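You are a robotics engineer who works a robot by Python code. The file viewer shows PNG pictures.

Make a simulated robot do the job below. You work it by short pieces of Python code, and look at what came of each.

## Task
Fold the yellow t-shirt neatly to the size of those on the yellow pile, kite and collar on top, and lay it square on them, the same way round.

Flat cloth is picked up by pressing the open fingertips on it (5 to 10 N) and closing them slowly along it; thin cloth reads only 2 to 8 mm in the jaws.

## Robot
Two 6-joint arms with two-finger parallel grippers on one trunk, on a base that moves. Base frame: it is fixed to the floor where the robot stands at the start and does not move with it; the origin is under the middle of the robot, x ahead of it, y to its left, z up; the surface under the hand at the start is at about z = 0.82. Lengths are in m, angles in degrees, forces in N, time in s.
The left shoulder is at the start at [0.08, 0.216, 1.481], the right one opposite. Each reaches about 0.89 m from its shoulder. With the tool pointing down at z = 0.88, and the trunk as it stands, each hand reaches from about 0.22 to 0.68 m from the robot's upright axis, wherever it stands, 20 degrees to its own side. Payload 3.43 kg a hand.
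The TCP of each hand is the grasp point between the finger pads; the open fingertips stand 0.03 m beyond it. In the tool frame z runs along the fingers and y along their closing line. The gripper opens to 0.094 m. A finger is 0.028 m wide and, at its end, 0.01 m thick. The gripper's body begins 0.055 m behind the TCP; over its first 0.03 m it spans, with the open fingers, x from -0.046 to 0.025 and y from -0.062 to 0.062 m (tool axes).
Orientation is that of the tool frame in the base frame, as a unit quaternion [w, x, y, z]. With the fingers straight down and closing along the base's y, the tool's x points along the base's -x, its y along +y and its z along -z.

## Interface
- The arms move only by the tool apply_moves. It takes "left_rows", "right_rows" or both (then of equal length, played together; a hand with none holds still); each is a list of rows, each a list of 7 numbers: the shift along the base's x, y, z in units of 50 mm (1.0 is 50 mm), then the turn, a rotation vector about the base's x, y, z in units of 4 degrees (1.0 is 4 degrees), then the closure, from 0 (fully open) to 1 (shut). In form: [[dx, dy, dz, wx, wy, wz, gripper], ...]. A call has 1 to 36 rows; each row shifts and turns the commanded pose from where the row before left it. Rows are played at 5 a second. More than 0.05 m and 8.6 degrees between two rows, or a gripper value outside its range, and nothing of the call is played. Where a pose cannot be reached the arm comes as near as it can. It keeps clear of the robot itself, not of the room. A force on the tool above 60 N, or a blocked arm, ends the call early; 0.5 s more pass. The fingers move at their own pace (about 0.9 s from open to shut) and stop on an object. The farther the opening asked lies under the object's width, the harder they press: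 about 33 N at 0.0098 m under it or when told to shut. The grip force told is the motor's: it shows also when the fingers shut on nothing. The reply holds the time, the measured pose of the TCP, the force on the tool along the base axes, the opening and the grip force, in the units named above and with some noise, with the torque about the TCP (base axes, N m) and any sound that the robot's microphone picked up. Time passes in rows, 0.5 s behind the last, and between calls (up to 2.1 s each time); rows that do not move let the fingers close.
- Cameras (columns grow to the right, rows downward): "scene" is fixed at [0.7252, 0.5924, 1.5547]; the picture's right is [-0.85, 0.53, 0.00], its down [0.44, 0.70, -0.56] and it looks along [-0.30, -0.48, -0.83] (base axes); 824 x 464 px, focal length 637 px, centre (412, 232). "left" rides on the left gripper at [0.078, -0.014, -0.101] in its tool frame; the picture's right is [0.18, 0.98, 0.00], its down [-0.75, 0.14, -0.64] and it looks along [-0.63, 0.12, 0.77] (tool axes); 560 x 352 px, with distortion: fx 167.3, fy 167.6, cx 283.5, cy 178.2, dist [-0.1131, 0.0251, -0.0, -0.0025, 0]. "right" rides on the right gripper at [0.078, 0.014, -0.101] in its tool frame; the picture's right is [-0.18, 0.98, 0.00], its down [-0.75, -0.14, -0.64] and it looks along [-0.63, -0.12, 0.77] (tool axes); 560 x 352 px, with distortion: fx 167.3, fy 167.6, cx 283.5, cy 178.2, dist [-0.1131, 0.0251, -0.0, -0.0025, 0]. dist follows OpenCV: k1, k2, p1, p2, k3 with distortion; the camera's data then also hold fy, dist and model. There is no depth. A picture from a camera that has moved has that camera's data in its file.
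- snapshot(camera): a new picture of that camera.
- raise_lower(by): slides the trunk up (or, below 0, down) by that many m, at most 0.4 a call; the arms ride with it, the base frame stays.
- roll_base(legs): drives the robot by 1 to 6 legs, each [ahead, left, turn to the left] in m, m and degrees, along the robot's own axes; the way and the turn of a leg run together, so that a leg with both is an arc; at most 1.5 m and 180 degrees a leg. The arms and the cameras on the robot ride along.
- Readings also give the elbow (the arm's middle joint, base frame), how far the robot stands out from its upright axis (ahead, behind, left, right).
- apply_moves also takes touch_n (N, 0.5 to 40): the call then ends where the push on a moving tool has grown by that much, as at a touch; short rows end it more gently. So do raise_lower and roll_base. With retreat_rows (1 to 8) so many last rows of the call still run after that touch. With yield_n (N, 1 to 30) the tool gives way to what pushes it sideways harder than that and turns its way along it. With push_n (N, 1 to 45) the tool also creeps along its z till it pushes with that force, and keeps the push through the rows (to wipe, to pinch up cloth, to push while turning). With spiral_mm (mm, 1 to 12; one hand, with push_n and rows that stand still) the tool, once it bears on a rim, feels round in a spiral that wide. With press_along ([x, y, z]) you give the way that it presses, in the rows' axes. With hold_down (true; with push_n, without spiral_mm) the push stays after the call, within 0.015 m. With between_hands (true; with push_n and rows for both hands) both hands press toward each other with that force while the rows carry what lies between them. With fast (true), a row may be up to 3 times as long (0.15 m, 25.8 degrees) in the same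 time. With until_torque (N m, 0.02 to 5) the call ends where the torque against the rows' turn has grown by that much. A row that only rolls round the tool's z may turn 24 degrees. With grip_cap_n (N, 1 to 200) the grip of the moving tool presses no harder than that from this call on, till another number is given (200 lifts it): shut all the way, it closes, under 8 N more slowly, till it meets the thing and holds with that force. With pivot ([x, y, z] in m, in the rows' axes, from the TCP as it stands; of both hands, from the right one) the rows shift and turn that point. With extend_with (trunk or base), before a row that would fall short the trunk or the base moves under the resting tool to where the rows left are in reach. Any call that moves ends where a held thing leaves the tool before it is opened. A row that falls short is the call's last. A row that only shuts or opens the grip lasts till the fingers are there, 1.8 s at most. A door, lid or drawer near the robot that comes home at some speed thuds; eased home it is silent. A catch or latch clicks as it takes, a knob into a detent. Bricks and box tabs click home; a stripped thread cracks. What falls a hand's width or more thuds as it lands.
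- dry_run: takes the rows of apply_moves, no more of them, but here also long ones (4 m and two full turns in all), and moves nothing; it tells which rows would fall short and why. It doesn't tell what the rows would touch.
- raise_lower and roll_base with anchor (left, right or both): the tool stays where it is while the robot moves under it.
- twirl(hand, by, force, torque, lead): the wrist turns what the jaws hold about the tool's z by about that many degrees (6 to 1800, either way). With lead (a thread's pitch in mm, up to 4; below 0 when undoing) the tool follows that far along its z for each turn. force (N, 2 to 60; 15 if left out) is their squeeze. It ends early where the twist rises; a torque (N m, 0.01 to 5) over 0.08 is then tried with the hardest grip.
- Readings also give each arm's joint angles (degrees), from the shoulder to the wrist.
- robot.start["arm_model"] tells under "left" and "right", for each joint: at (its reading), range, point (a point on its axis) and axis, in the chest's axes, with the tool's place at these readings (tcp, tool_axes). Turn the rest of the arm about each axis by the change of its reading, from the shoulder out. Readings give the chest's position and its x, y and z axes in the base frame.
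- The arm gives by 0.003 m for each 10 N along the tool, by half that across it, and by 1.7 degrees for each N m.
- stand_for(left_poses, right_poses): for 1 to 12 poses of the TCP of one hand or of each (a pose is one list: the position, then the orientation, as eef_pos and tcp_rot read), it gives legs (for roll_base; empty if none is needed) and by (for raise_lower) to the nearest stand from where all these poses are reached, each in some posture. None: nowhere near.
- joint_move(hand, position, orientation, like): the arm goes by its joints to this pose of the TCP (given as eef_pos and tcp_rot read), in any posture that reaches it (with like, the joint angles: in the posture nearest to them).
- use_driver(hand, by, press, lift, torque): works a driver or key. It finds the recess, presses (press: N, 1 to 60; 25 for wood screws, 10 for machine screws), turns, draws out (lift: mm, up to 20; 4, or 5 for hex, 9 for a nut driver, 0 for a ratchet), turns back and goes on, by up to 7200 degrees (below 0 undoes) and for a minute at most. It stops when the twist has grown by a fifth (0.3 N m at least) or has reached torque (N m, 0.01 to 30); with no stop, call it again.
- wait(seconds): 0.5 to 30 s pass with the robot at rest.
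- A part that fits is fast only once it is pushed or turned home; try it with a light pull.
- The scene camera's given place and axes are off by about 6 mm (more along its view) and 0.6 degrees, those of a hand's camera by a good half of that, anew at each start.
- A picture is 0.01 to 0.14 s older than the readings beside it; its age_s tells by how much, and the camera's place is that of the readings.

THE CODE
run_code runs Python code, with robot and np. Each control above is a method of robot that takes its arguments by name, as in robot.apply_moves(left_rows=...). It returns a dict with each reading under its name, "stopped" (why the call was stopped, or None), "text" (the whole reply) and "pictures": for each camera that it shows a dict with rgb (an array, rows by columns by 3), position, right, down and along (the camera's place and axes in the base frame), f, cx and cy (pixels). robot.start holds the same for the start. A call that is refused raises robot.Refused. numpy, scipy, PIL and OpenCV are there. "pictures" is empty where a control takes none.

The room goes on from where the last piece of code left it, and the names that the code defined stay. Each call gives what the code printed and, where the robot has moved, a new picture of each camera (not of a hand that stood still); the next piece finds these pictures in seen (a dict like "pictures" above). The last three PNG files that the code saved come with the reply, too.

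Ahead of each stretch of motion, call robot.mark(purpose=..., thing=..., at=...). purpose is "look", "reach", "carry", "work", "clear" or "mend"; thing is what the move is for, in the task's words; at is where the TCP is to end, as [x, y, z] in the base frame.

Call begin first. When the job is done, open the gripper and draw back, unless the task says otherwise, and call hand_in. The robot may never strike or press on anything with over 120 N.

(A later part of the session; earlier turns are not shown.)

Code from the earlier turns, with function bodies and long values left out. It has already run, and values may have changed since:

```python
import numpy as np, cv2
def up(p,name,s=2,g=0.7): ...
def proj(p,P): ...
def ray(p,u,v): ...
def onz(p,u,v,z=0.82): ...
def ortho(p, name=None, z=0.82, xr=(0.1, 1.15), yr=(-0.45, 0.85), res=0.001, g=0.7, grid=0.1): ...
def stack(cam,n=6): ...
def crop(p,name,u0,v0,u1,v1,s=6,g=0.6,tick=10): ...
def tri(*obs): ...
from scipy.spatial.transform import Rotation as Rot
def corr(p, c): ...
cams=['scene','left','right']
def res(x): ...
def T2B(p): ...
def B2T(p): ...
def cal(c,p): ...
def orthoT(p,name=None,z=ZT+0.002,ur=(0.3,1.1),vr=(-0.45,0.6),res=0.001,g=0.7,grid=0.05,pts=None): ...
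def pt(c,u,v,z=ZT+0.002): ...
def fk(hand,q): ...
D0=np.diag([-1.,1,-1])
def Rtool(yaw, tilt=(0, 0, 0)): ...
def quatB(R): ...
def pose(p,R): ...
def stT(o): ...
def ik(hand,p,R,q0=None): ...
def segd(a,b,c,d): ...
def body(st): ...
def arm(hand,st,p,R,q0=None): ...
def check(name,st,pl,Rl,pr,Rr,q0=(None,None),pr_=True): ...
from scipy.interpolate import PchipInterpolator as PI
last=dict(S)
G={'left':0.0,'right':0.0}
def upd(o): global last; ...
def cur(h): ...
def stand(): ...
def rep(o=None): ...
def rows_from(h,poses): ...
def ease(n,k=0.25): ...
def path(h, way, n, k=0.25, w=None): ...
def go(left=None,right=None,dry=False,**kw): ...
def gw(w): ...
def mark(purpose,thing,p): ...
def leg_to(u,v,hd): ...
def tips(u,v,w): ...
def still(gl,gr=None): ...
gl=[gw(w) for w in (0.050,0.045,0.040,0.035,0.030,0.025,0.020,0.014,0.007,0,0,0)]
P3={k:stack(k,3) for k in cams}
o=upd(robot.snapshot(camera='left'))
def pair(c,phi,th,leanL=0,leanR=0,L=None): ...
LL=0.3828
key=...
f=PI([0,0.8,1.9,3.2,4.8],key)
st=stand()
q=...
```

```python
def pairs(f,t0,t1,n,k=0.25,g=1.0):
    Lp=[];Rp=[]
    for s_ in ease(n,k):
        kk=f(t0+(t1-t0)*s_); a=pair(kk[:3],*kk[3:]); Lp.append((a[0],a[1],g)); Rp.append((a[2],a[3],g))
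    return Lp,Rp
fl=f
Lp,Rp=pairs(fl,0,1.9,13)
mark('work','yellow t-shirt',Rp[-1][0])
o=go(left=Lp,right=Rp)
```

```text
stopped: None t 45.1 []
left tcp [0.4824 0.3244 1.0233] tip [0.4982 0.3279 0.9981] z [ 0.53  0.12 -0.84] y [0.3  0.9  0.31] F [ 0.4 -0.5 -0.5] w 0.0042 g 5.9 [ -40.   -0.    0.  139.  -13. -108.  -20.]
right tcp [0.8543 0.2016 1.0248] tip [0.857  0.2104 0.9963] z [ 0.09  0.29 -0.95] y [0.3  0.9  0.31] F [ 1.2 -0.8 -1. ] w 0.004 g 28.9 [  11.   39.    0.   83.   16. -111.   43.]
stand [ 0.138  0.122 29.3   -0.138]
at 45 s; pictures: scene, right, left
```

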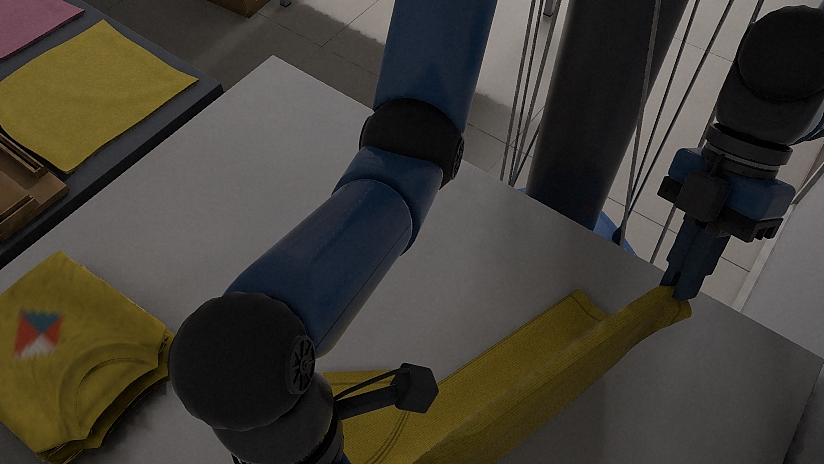

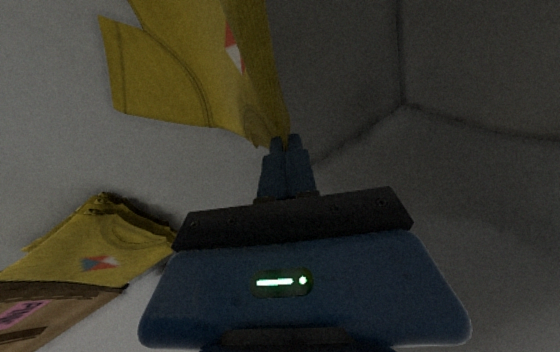

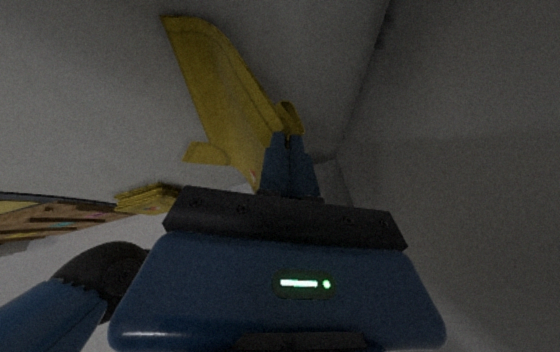

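```python
Lp,Rp=pairs(fl,1.9,4.8,22)
mark('work','yellow t-shirt',Rp[-1][0])
o=go(left=Lp,right=Rp)
```

```text
stopped: None t 50.0 []
left tcp [0.7955 0.3002 1.2078] tip [0.8201 0.3004 1.1906] z [ 0.82  0.01 -0.57] y [0.57 0.   0.82] F [ 0.3 -0.6  0. ] w 0.0042 g 5.7 [-35.  45.   0.  93.  -5. -83. -86.]
right tcp [ 0.7954 -0.0812  1.2068] tip [ 0.82   -0.0812  1.1896] z [ 0.82 -0.   -0.57] y [0.57 0.   0.82] F [-0.5 -0.8 -0.2] w 0.0038 g 28.4 [  39.   25.    0.  138.    9. -108.   87.]
stand [ 0.138  0.122 29.3   -0.138]
at 50 s; pictures: scene, right, left
```

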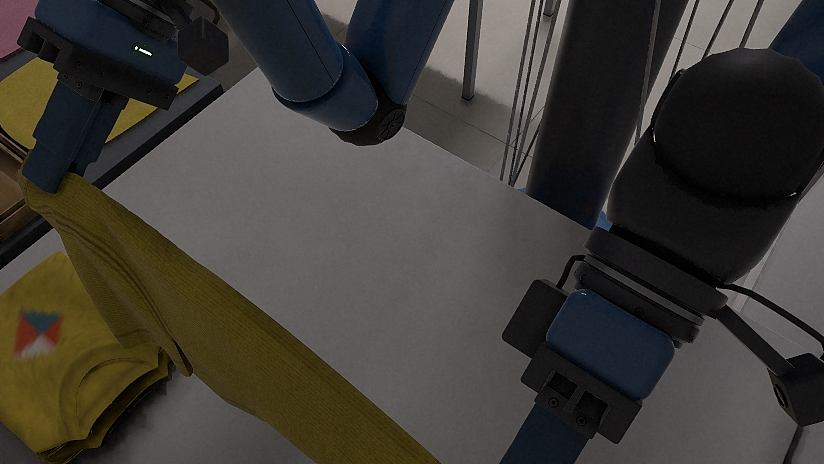

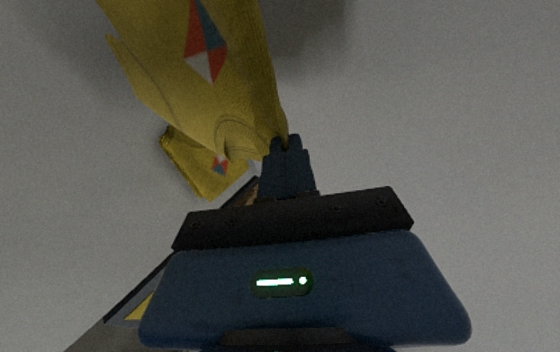

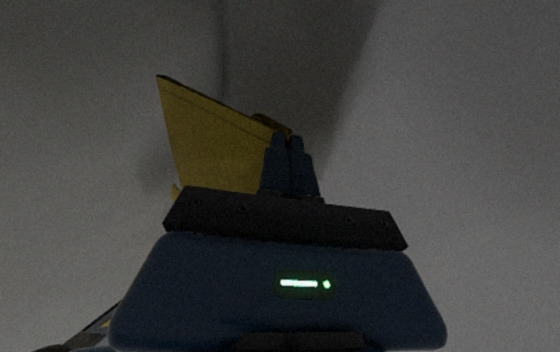

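```python
st2=(0.085,0.075,0,stand()[3])
key=np.array([[0.82,0.1096,1.19,-90,55,0],[0.812,0.088,1.16,-90,55,0],[0.725,0.083,1.095,-90,53,0],[0.60,0.083,0.985,-90,50,0],[0.50,0.083,0.89,-90,47,0],[0.44,0.083,0.84,-90,45,0]])
tt=np.r_[0,np.cumsum(np.linalg.norm(np.diff(key[:,:3],axis=0),axis=1))]
f2=PI(tt,key); q=(np.array(last['left_joint angles']),np.array(last['right_joint angles']))
for s_ in np.linspace(0,1,4):
    q=check('drive',tuple(np.array(stand())*(1-s_)+np.array(st2)*s_),*cur('left'),*cur('right'),q)
for t in np.linspace(0,tt[-1],6):
    k=f2(t); q=check('lay',st2,*pair(k[:3],*k[3:]),q)
mark('work','yellow t-shirt',cur('right')[0])
o=upd(robot.roll_base(legs=[leg_to(*st2[:3])],anchor='both')); rep(o)
```

```text
drive      errL 0.000 errR 0.000 gap 0.228 body 0.165 elbz 1.032 vmax 0.41 [-35.  46.  92.  -5. -83. -86.] [  39.   26.  137.    8. -108.   87.]
drive      errL 0.000 errR 0.000 gap 0.228 body 0.193 elbz 1.043 vmax 0.41 [-24.  43.  97.  -4. -86. -87.] [  21.   29.  129.    1. -103.   89.]
drive      errL 0.000 errR 0.000 gap 0.228 body 0.220 elbz 1.060 vmax 0.41 [-12.  41. 103.  -2. -88. -89.] [  6.  33. 119.  -3. -97.  92.]
drive      errL 0.000 errR 0.000 gap 0.228 body 0.226 elbz 1.082 vmax 0.41 [  1.  39. 107.   0. -91. -91.] [ -7.  39. 107.  -6. -91.  94.]
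lay        errL 0.000 errR 0.000 gap 0.230 body 0.226 elbz 1.082 vmax 0.41 [  1.  38. 107.   1. -91. -91.] [ -7.  39. 107.  -6. -91.  94.]
lay        errL 0.000 errR 0.000 gap 0.230 body 0.177 elbz 1.028 vmax 0.38 [ -2.  25. 118.  -2. -88. -89.] [ -5.  25. 118.  -4. -88.  93.]
lay        errL 0.000 errR 0.000 gap 0.230 body 0.111 elbz 0.988 vmax 0.38 [ -3.   8. 130.  -2. -86. -88.] [ -6.   8. 130.  -4. -86.  94.]
lay        errL 0.000 errR 0.000 gap 0.230 body 0.069 elbz 0.979 vmax 0.38 [ -4. -10. 136.  -3. -76. -87.] [ -7. -10. 135.  -6. -76.  96.]
lay        errL 0.000 errR 0.000 gap 0.230 body 0.067 elbz 1.002 vmax 0.38 [ -5. -27. 135.  -4. -61. -84.] [-10. -26. 135.  -8. -62. 101.]
lay        errL 0.000 errR 0.000 gap 0.230 body 0.070 elbz 1.041 vmax 0.38 [ -8. -41. 131.  -8. -46. -78.] [-17. -40. 130. -16. -48. 113.]
stopped: None t 54.9 []
left tcp [0.7972 0.3001 1.2067] tip [0.8217 0.3001 1.1894] z [ 0.82 -0.   -0.58] y [ 0.58 -0.    0.82] F [ 2.1 -2.4  0. ] w 0.0042 g 5.2 [  1.  38.   0. 109.   1. -92. -91.]
right tcp [ 0.7953 -0.0815  1.2073] tip [ 0.8199 -0.0818  1.1901] z [ 0.82 -0.01 -0.57] y [0.58 0.   0.82] F [ 0.3 -0.4  0.7] w 0.0038 g 29.2 [ -8.  38.   0. 108.  -7. -91.  94.]
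stand [ 0.091  0.077 -0.1   -0.138]
at 55 s; pictures: scene
```

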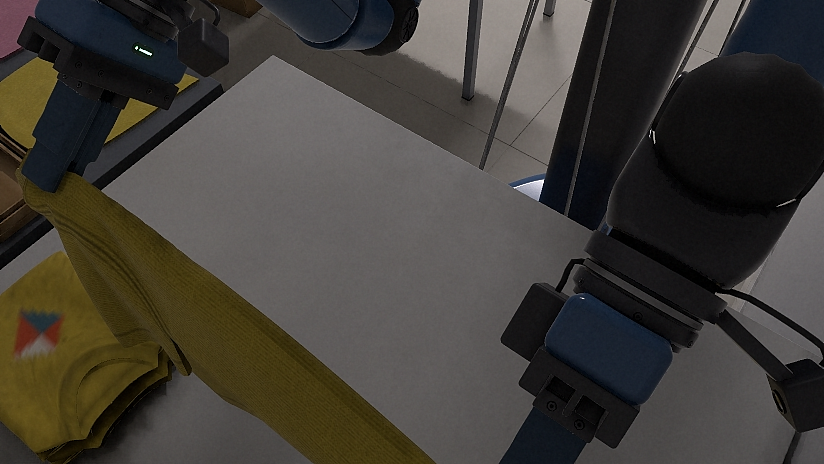

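```python
Lp,Rp=pairs(f2,0,0.235,14)
mark('work','yellow t-shirt',pair(key[-1,:3],*key[-1,3:])[2])
o=go(left=Lp,right=Rp)
```

```text
stopped: None t 58.1 []
left tcp [0.6336 0.2738 1.0568] tip [0.657  0.2737 1.038 ] z [ 0.78 -0.   -0.63] y [ 0.63 -0.    0.78] F [-0.1 -0.4 -0.5] w 0.0042 g 5.6 [ -3.   3.   0. 133.  -2. -85. -88.]
right tcp [ 0.634  -0.1095  1.0561] tip [ 0.6576 -0.1094  1.0375] z [ 0.79  0.   -0.62] y [ 0.62 -0.    0.79] F [ 0.5 -0.6  0.6] w 0.0038 g 28.8 [ -6.   3.   0. 132.  -4. -84.  94.]
stand [ 0.091  0.077 -0.1   -0.138]
at 58 s; pictures: scene, right, left
```

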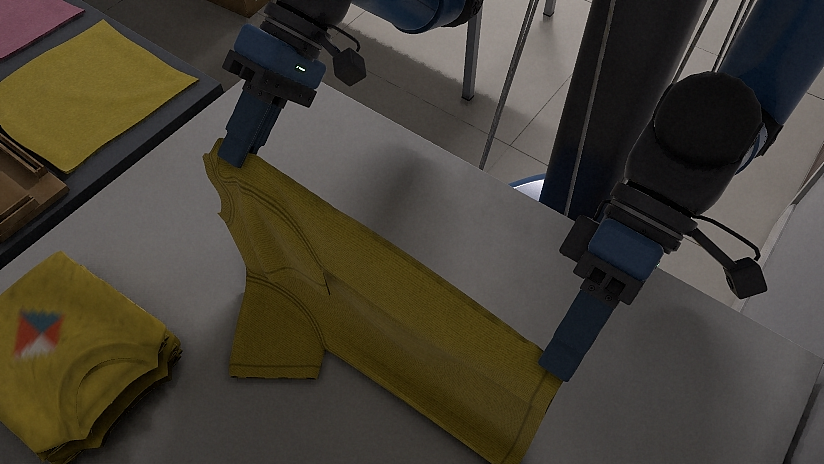

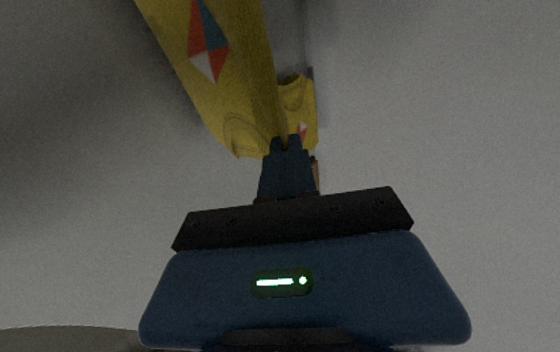

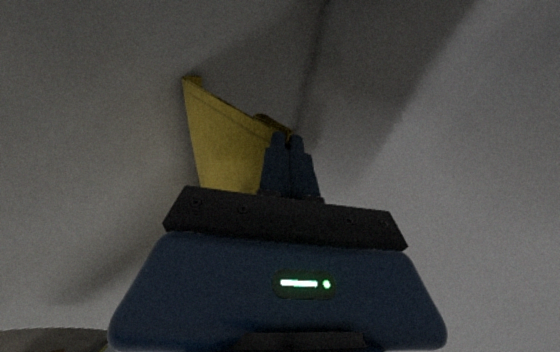

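```python
Lp,Rp=pairs(f2,0.235,tt[-1],18)
mark('work','yellow t-shirt',Rp[-1][0])
o=go(left=Lp,right=Rp)
sc=cal('scene',stack('scene',3)); orthoT(sc,'a.png',ur=(0.33,0.9),vr=(-0.25,0.4),res=0.0006,g=0.6)
```

```text
stopped: None t 62.3 []
left tcp [0.4192 0.274  0.8604] tip [0.4406 0.2742 0.8393] z [ 0.71  0.   -0.7 ] y [0.7  0.   0.71] F [ 1.1 -1.5  0.8] w 0.0042 g 6.3 [-10. -42.   0. 131. -11. -45. -74.]
right tcp [ 0.4192 -0.1081  0.8612] tip [ 0.4403 -0.1083  0.8399] z [ 0.7  -0.01 -0.71] y [0.71 0.01 0.7 ] F [-1.  -1.5  2.7] w 0.0038 g 28.3 [-17. -40.   0. 131. -16. -48. 113.]
stand [ 0.091  0.077 -0.1   -0.138]
at 63 s; pictures: scene, right, left, a.png
```

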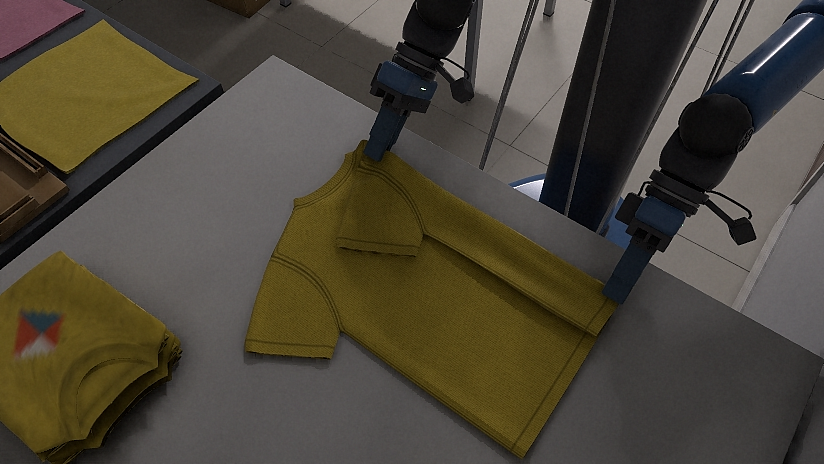

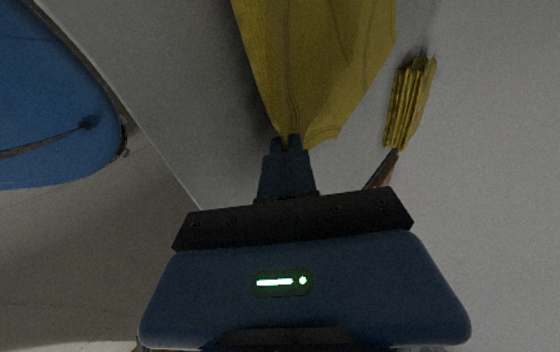

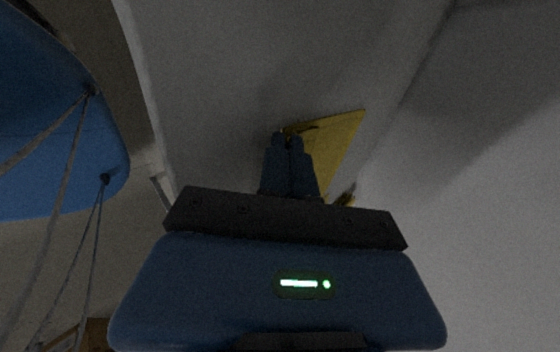

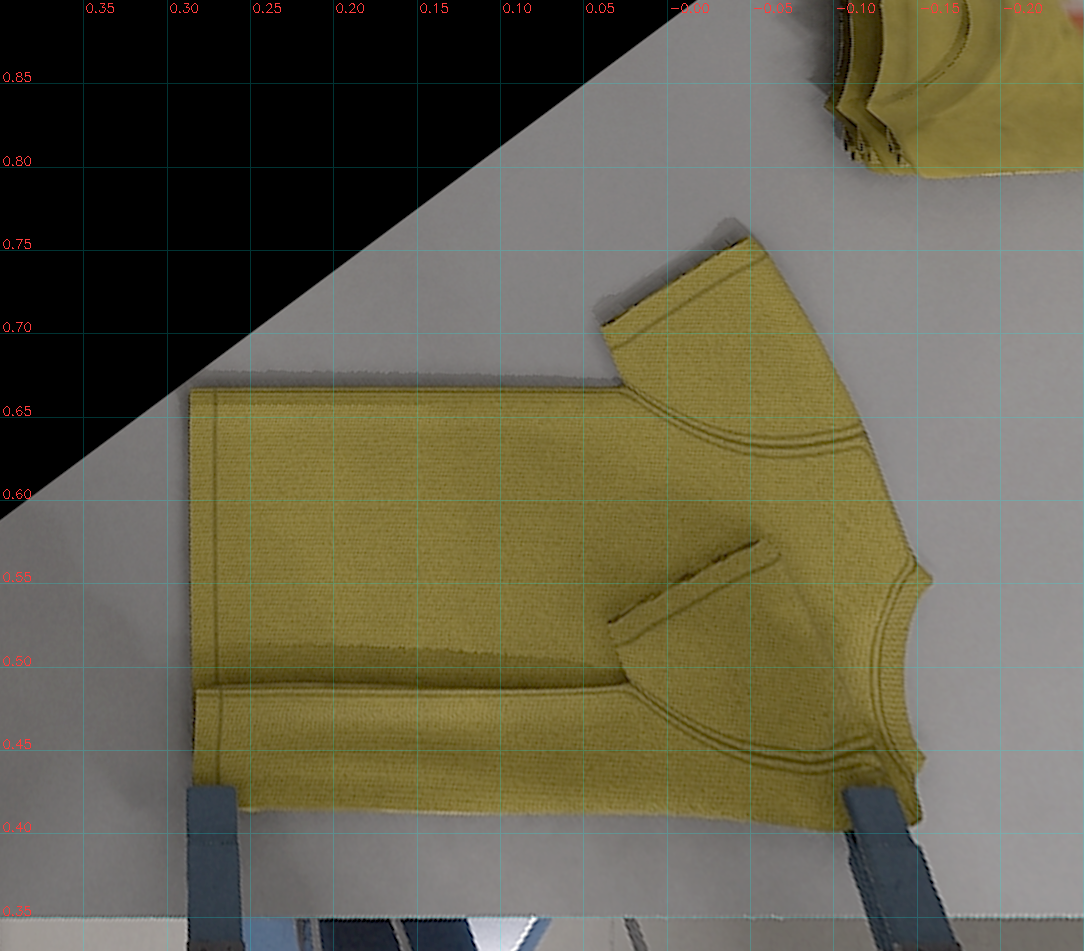

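```python
def release(hands,w,back,up_,n=7):
    a={}
    for h in hands:
        p,R=cur(h); g=gw(w); G0=G[h]; G[h]=g
        p1=p-R[:,2]*back
        a[h]=[(p,R,g)]+path(h,[(p1,R,g),(p1+np.array(up_),R,g)],n,k=0.4)
    return a
a=release(['left','right'],0.022,0.04,[-0.005,0,0.04],8)
mark('clear','yellow t-shirt',a['right'][-1][0])
o=go(**a)
sc=cal('scene',stack('scene',3)); orthoT(sc,'a.png',z=0.823,ur=(0.33,0.9),vr=(-0.25,0.4),res=0.0006,g=0.6)
```

```text
stopped: None t 65.2 []
left tcp [0.3857 0.2742 0.9291] tip [0.4071 0.2743 0.908 ] z [ 0.71  0.   -0.7 ] y [0.7  0.   0.71] F [ 1.1 -0.1 -0.9] w 0.0223 g 0.0 [-15. -49.   0. 145. -14. -53. -70.]
right tcp [ 0.3859 -0.1074  0.93  ] tip [ 0.4071 -0.1076  0.9087] z [ 0.7  -0.01 -0.71] y [0.71 0.01 0.7 ] F [-0.3 -2.6 -0.6] w 0.0218 g 0.0 [-24. -47.   0. 145. -20. -58. 118.]
stand [ 0.091  0.077 -0.1   -0.138]
at 65 s; pictures: scene, right, left, a.png
```

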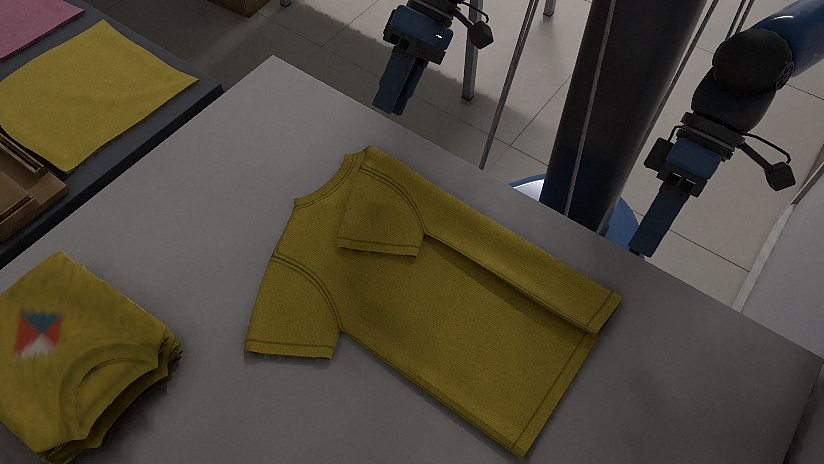

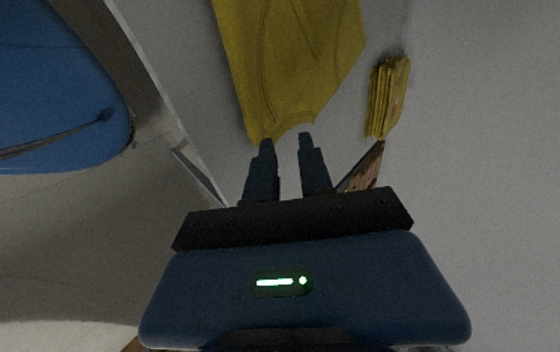

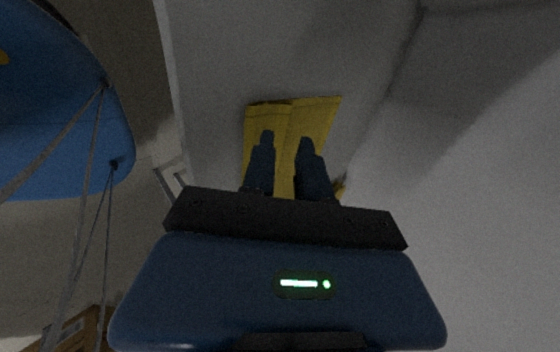

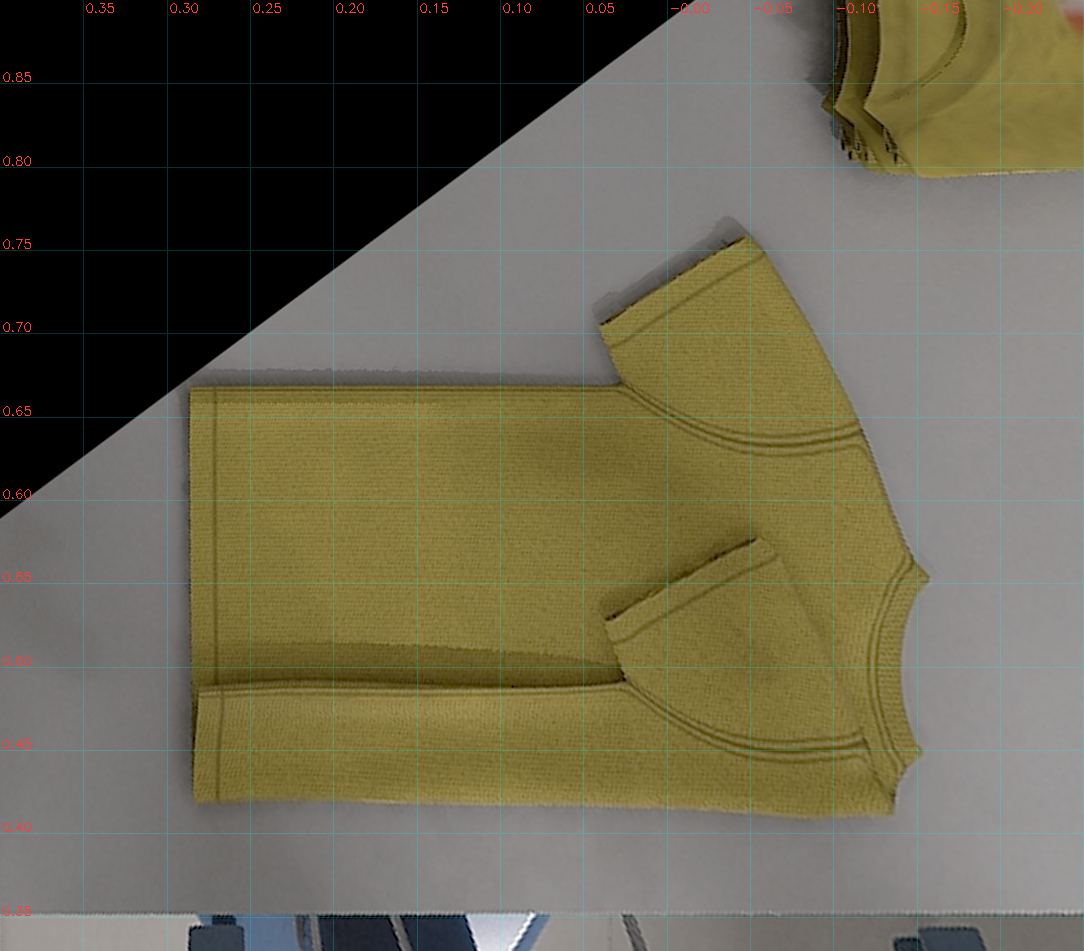

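```python
P4={k:stack(k,6) for k in cams}
crop(P4['scene'],'a.png',230,130,450,380,5,0.55); crop(P4['scene'],'b.png',430,240,650,464,5,0.55); crop(P4['left'],'c.png',230,80,360,170,10,0.5)
```

```text
at 65 s; pictures: a.png, b.png, c.png
```

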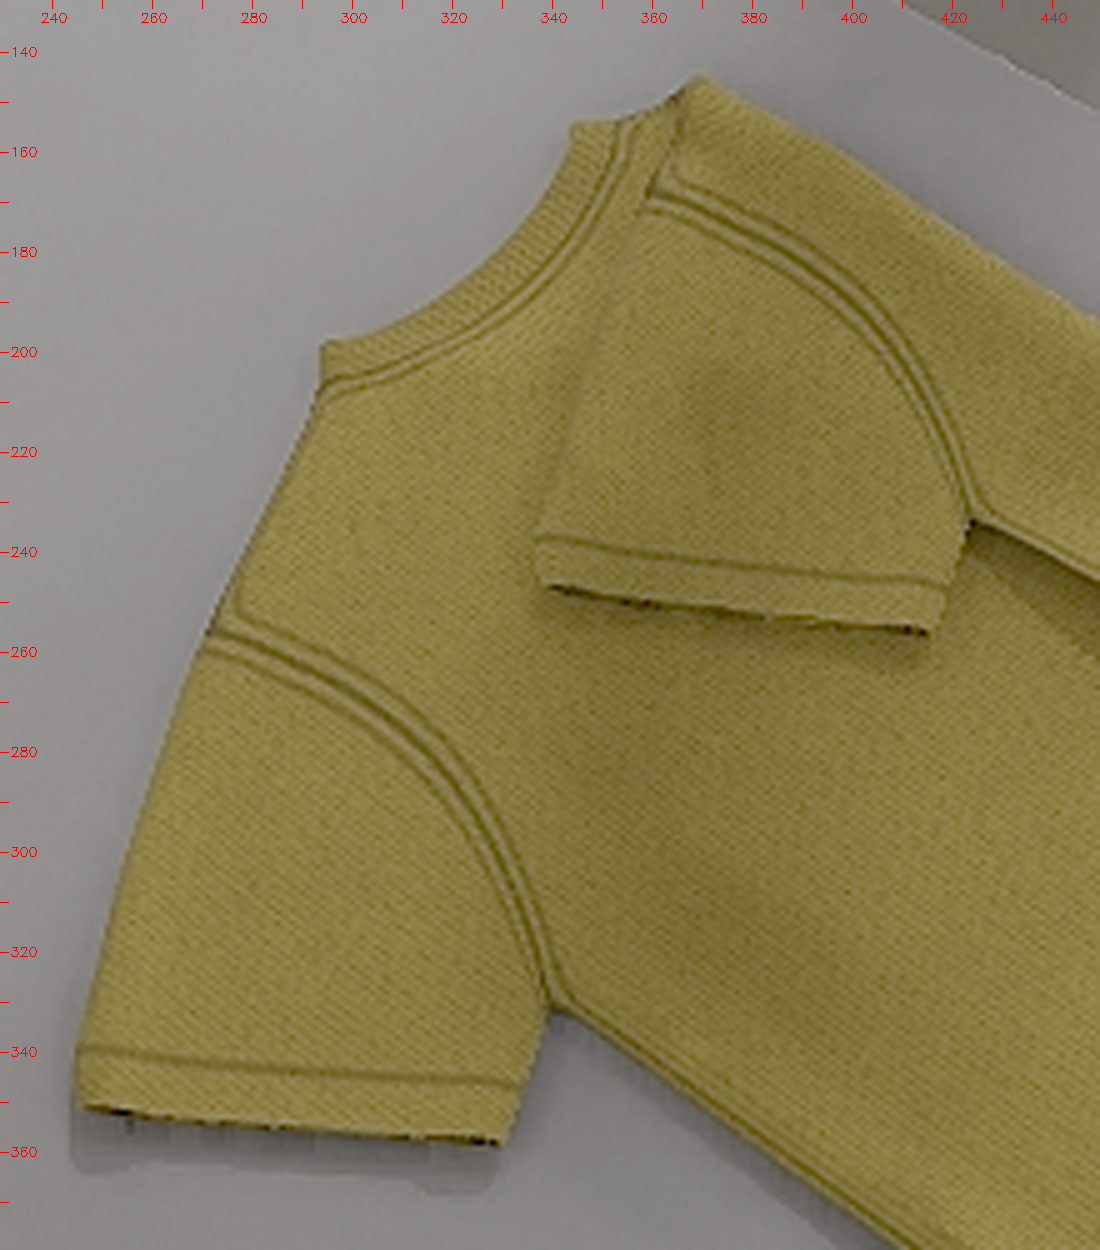

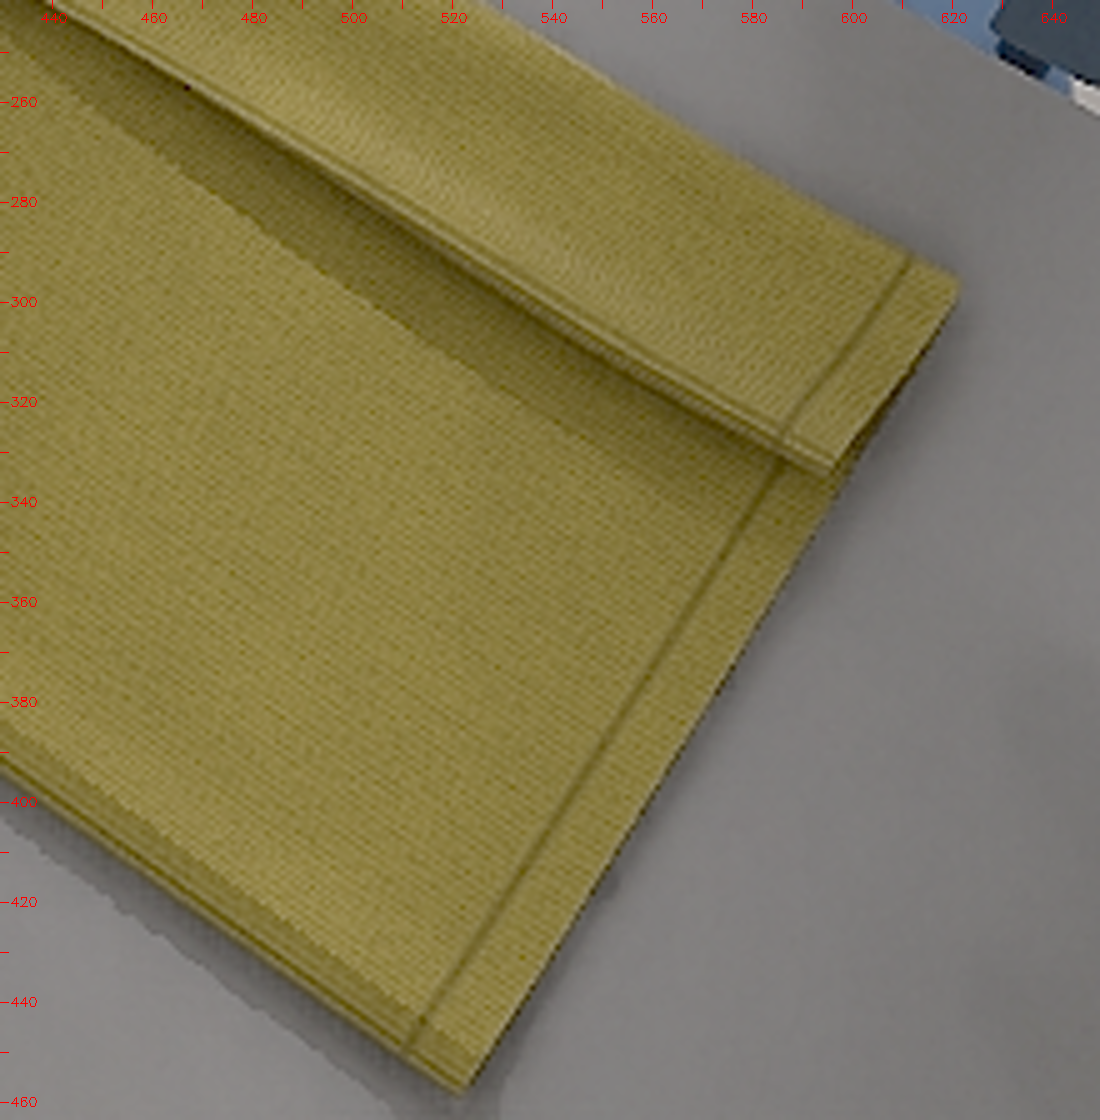

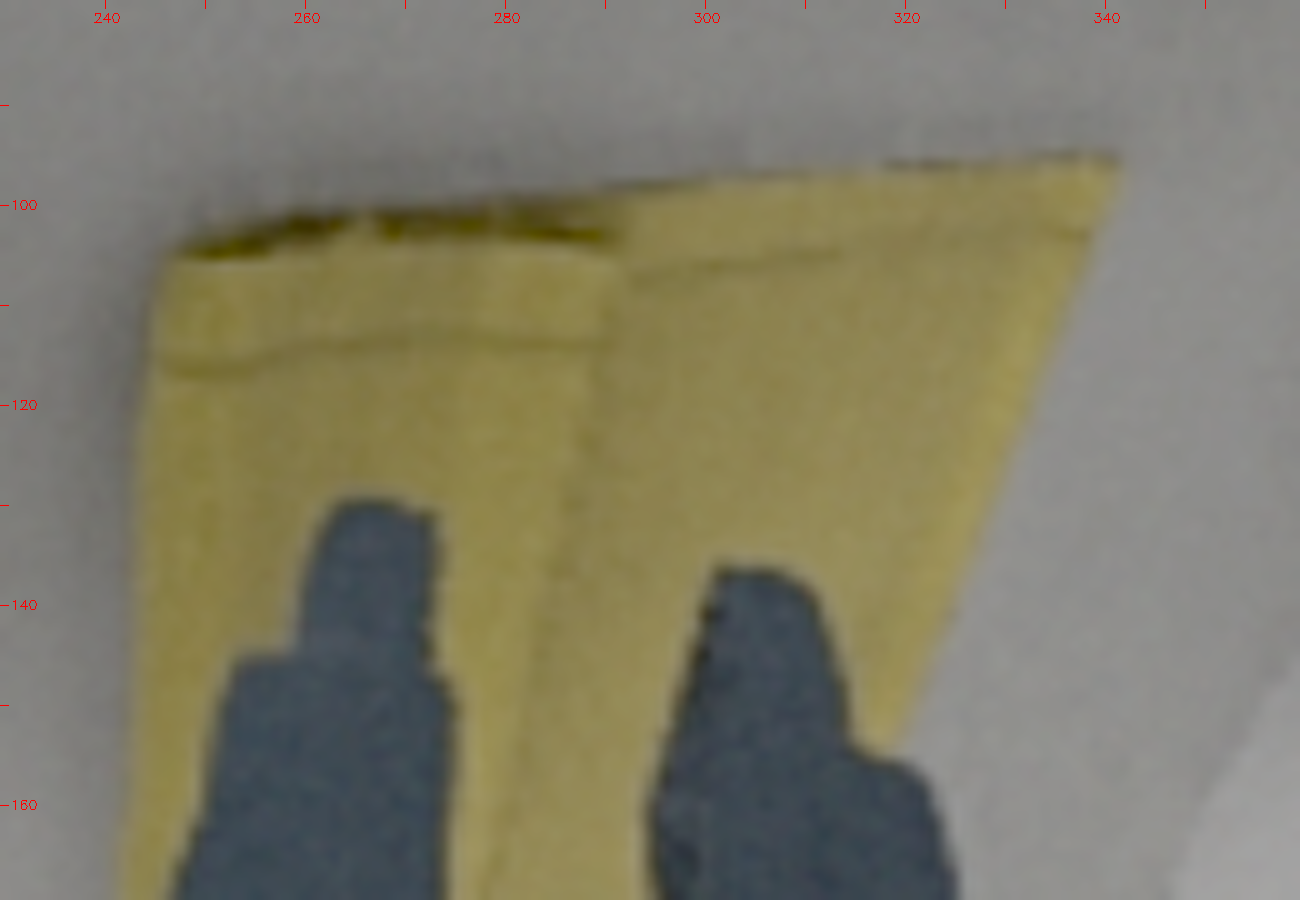

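```python
def Rf(th,yaw=-90,lean=0): return Rot.from_euler('ZXY',[yaw,th,-lean],degrees=True).as_matrix()@D0
def tp(tip,R): return np.array(tip,float)-R[:,2]*0.03
g=gw(0.042)
wl=[(tp([0.56,0.27,0.89],Rf(18)),Rf(18),g),(tp([0.656,0.268,0.836],Rf(-4)),Rf(-4),g)]
wr=[(tp([0.61,-0.065,0.89],Rf(18)),Rf(18),g),(tp([0.741,-0.040,0.836],Rf(-4)),Rf(-4),g)]
mark('reach','yellow t-shirt',wr[-1][0])
o=go(left=path('left',wl,13),right=path('right',wr,13))
def hov(h,name,w,r=0.09,z=0.823,res=0.00025):
    c=cal(h,stack(h,3)); p,R=cur(h); t=p+R[:,2]*0.03
    pts=[(t+R[:,0]*a+R[:,1]*b)[:2] for a in(-0.014,0.014) for b in (-w/2-0.01,-w/2,w/2,w/2+0.01)]
    orthoT(c,name,z=z,ur=(t[0]-r,t[0]+r),vr=(t[1]-r,t[1]+r),res=res,g=0.5,grid=0.02,pts=pts); return c
hov('left','a.png',0.042); hov('right','b.png',0.042)
```

```text
stopped: None t 68.2 []
left tcp [0.6579 0.2682 0.8653] tip [0.6557 0.2682 0.8354] z [-0.07 -0.   -1.  ] y [ 1.   -0.01 -0.07] F [-0.1  1.2  0.9] w 0.0414 g 0.0 [  -2.   25.    0.   80.    0. -108.  -87.]
right tcp [ 0.7425 -0.0397  0.8656] tip [ 0.7403 -0.0397  0.8357] z [-0.07  0.   -1.  ] y [ 1.   -0.   -0.07] F [-0.7 -2.4  0.9] w 0.0409 g 0.1 [-10.  44.   0.  46.   1. -94. 100.]
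stand [ 0.091  0.077 -0.1   -0.138]
at 68 s; pictures: scene, right, left, a.png, b.png
```

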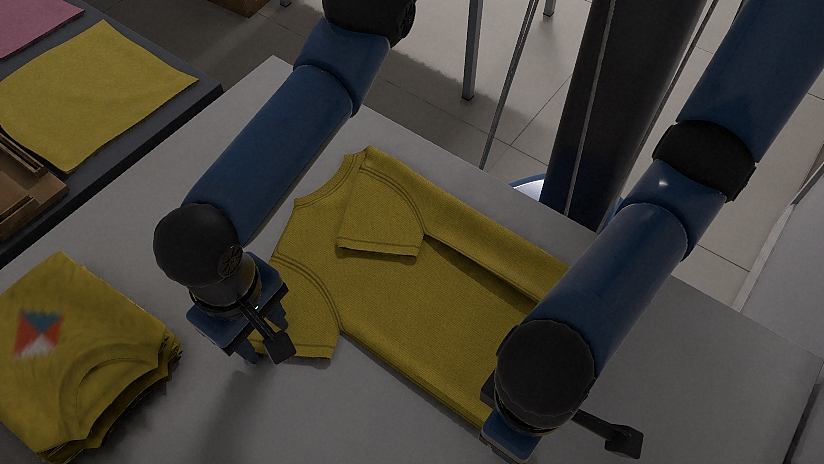

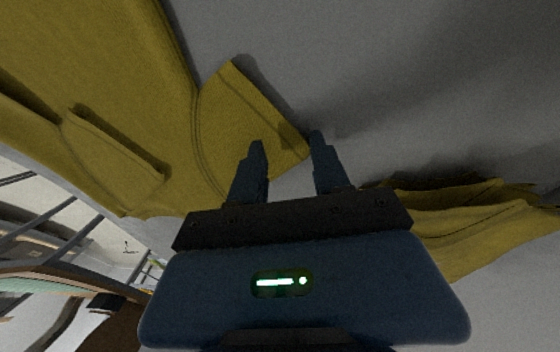

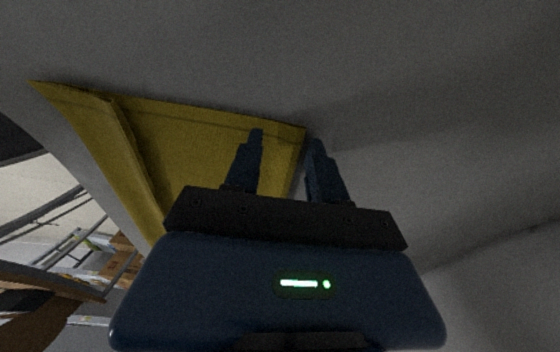

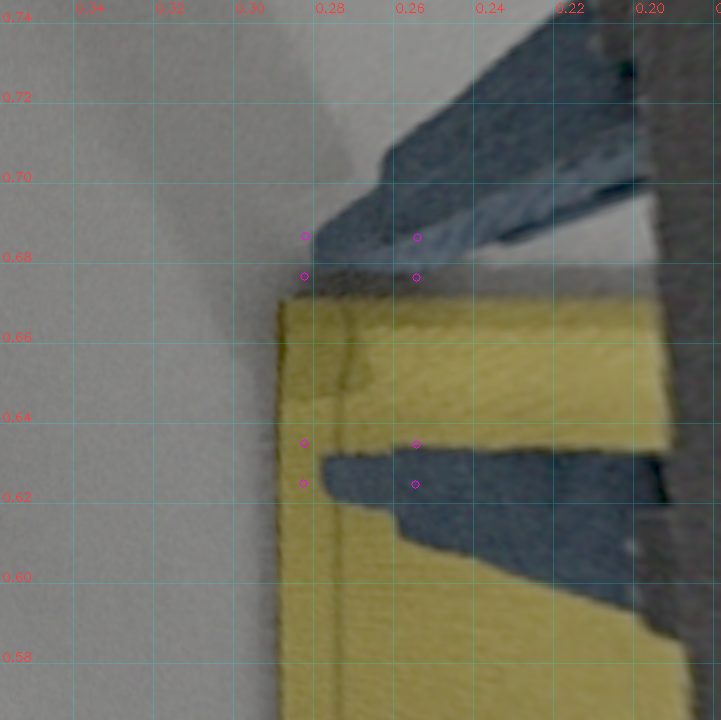

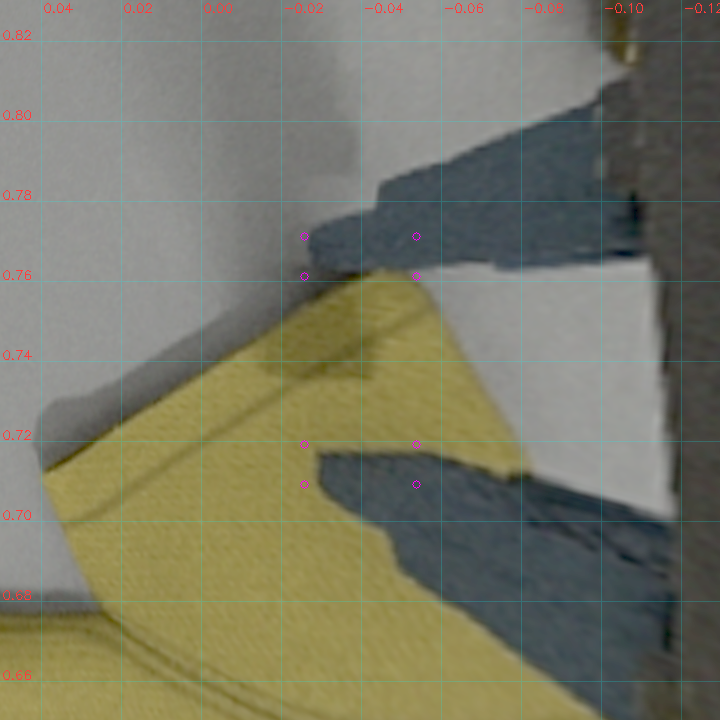

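```python
mark('reach','yellow t-shirt',[0.749,-0.04,0.853])
o=go(left=path('left',[(tp([0.658,0.269,0.8255],Rf(-4)),Rf(-4),G['left'])],3),right=path('right',[(tp([0.747,-0.040,0.8255],Rf(-4)),Rf(-4),G['right'])],3))
o=upd(robot.apply_moves(left_rows=still([G['left']]*5),right_rows=still([G['right']]*5),push_n=7)); rep(o)
def closing(ws,d):
    return [[float(a) for a in T2B(d)/0.05]+[0,0,0,gw(w)] for w in ws]
if min(last['left_contact_force'][2],last['right_contact_force'][2])>4.5:
    ws=(0.036,0.031,0.026,0.021,0.016,0.0,0.0,0.0)
    rows=closing(ws,[-0.0008,0,0])+still([1.0])
    o=upd(robot.apply_moves(left_rows=rows,right_rows=rows,push_n=7)); G['left']=G['right']=1.0; rep(o)
    P5={k:stack(k,3) for k in cams}
    crop(P5['left'],'a.png',200,80,380,220,6,0.45); crop(P5['right'],'b.png',160,40,380,220,5,0.45); orthoT(cal('scene',P5['scene']),'c.png',z=0.823,ur=(0.33,0.9),vr=(-0.25,0.4),res=0.0006,g=0.6)
```

```text
stopped: None t 69.1 []
left tcp [0.6604 0.2687 0.8557] tip [0.6584 0.2687 0.8258] z [-0.07 -0.   -1.  ] y [ 1.    0.   -0.07] F [0.7 1.  2.1] w 0.0414 g 0.0 [  -2.   25.    0.   78.    0. -106.  -87.]
right tcp [ 0.7494 -0.0405  0.8554] tip [ 0.7473 -0.0404  0.8255] z [-0.07  0.   -1.  ] y [ 1.   -0.   -0.07] F [ 1.1 -2.7  0.3] w 0.0409 g 0.0 [-10.  47.   0.  39.   1. -90.  99.]
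stand [ 0.091  0.077 -0.1   -0.138]
stopped: None t 70.6 []
left tcp [0.6594 0.269  0.8519] tip [0.6575 0.269  0.822 ] z [-0.06 -0.   -1.  ] y [ 1.    0.   -0.06] F [-1.6  2.4  5.4] w 0.0412 g 0.0 [  -2.   25.    0.   77.    0. -105.  -87.]
right tcp [ 0.7492 -0.0406  0.8522] tip [ 0.7474 -0.0405  0.8223] z [-0.06  0.   -1.  ] y [ 1.   -0.   -0.06] F [ 0.9 -5.6  6.1] w 0.0407 g 0.0 [-10.  47.   0.  38.   1. -88.  99.]
stand [ 0.091  0.077 -0.1   -0.138]
stopped: None t 81.8 []
left tcp [0.6547 0.2686 0.8519] tip [0.6528 0.2687 0.822 ] z [-0.06  0.   -1.  ] y [ 1.    0.   -0.06] F [2.  0.3 6.8] w 0.0071 g 4.6 [  -2.   24.    0.   78.    0. -106.  -87.]
right tcp [ 0.7441 -0.0404  0.8523] tip [ 0.742  -0.0404  0.8224] z [-0.07  0.   -1.  ] y [ 1.   -0.   -0.07] F [ 1.4 -1.6  6.9] w 0.0027 g 22.6 [-10.  46.   0.  40.   1. -90.  99.]
stand [ 0.091  0.077 -0.1   -0.138]
at 82 s; pictures: scene, right, left, a.png, b.png, c.png
```

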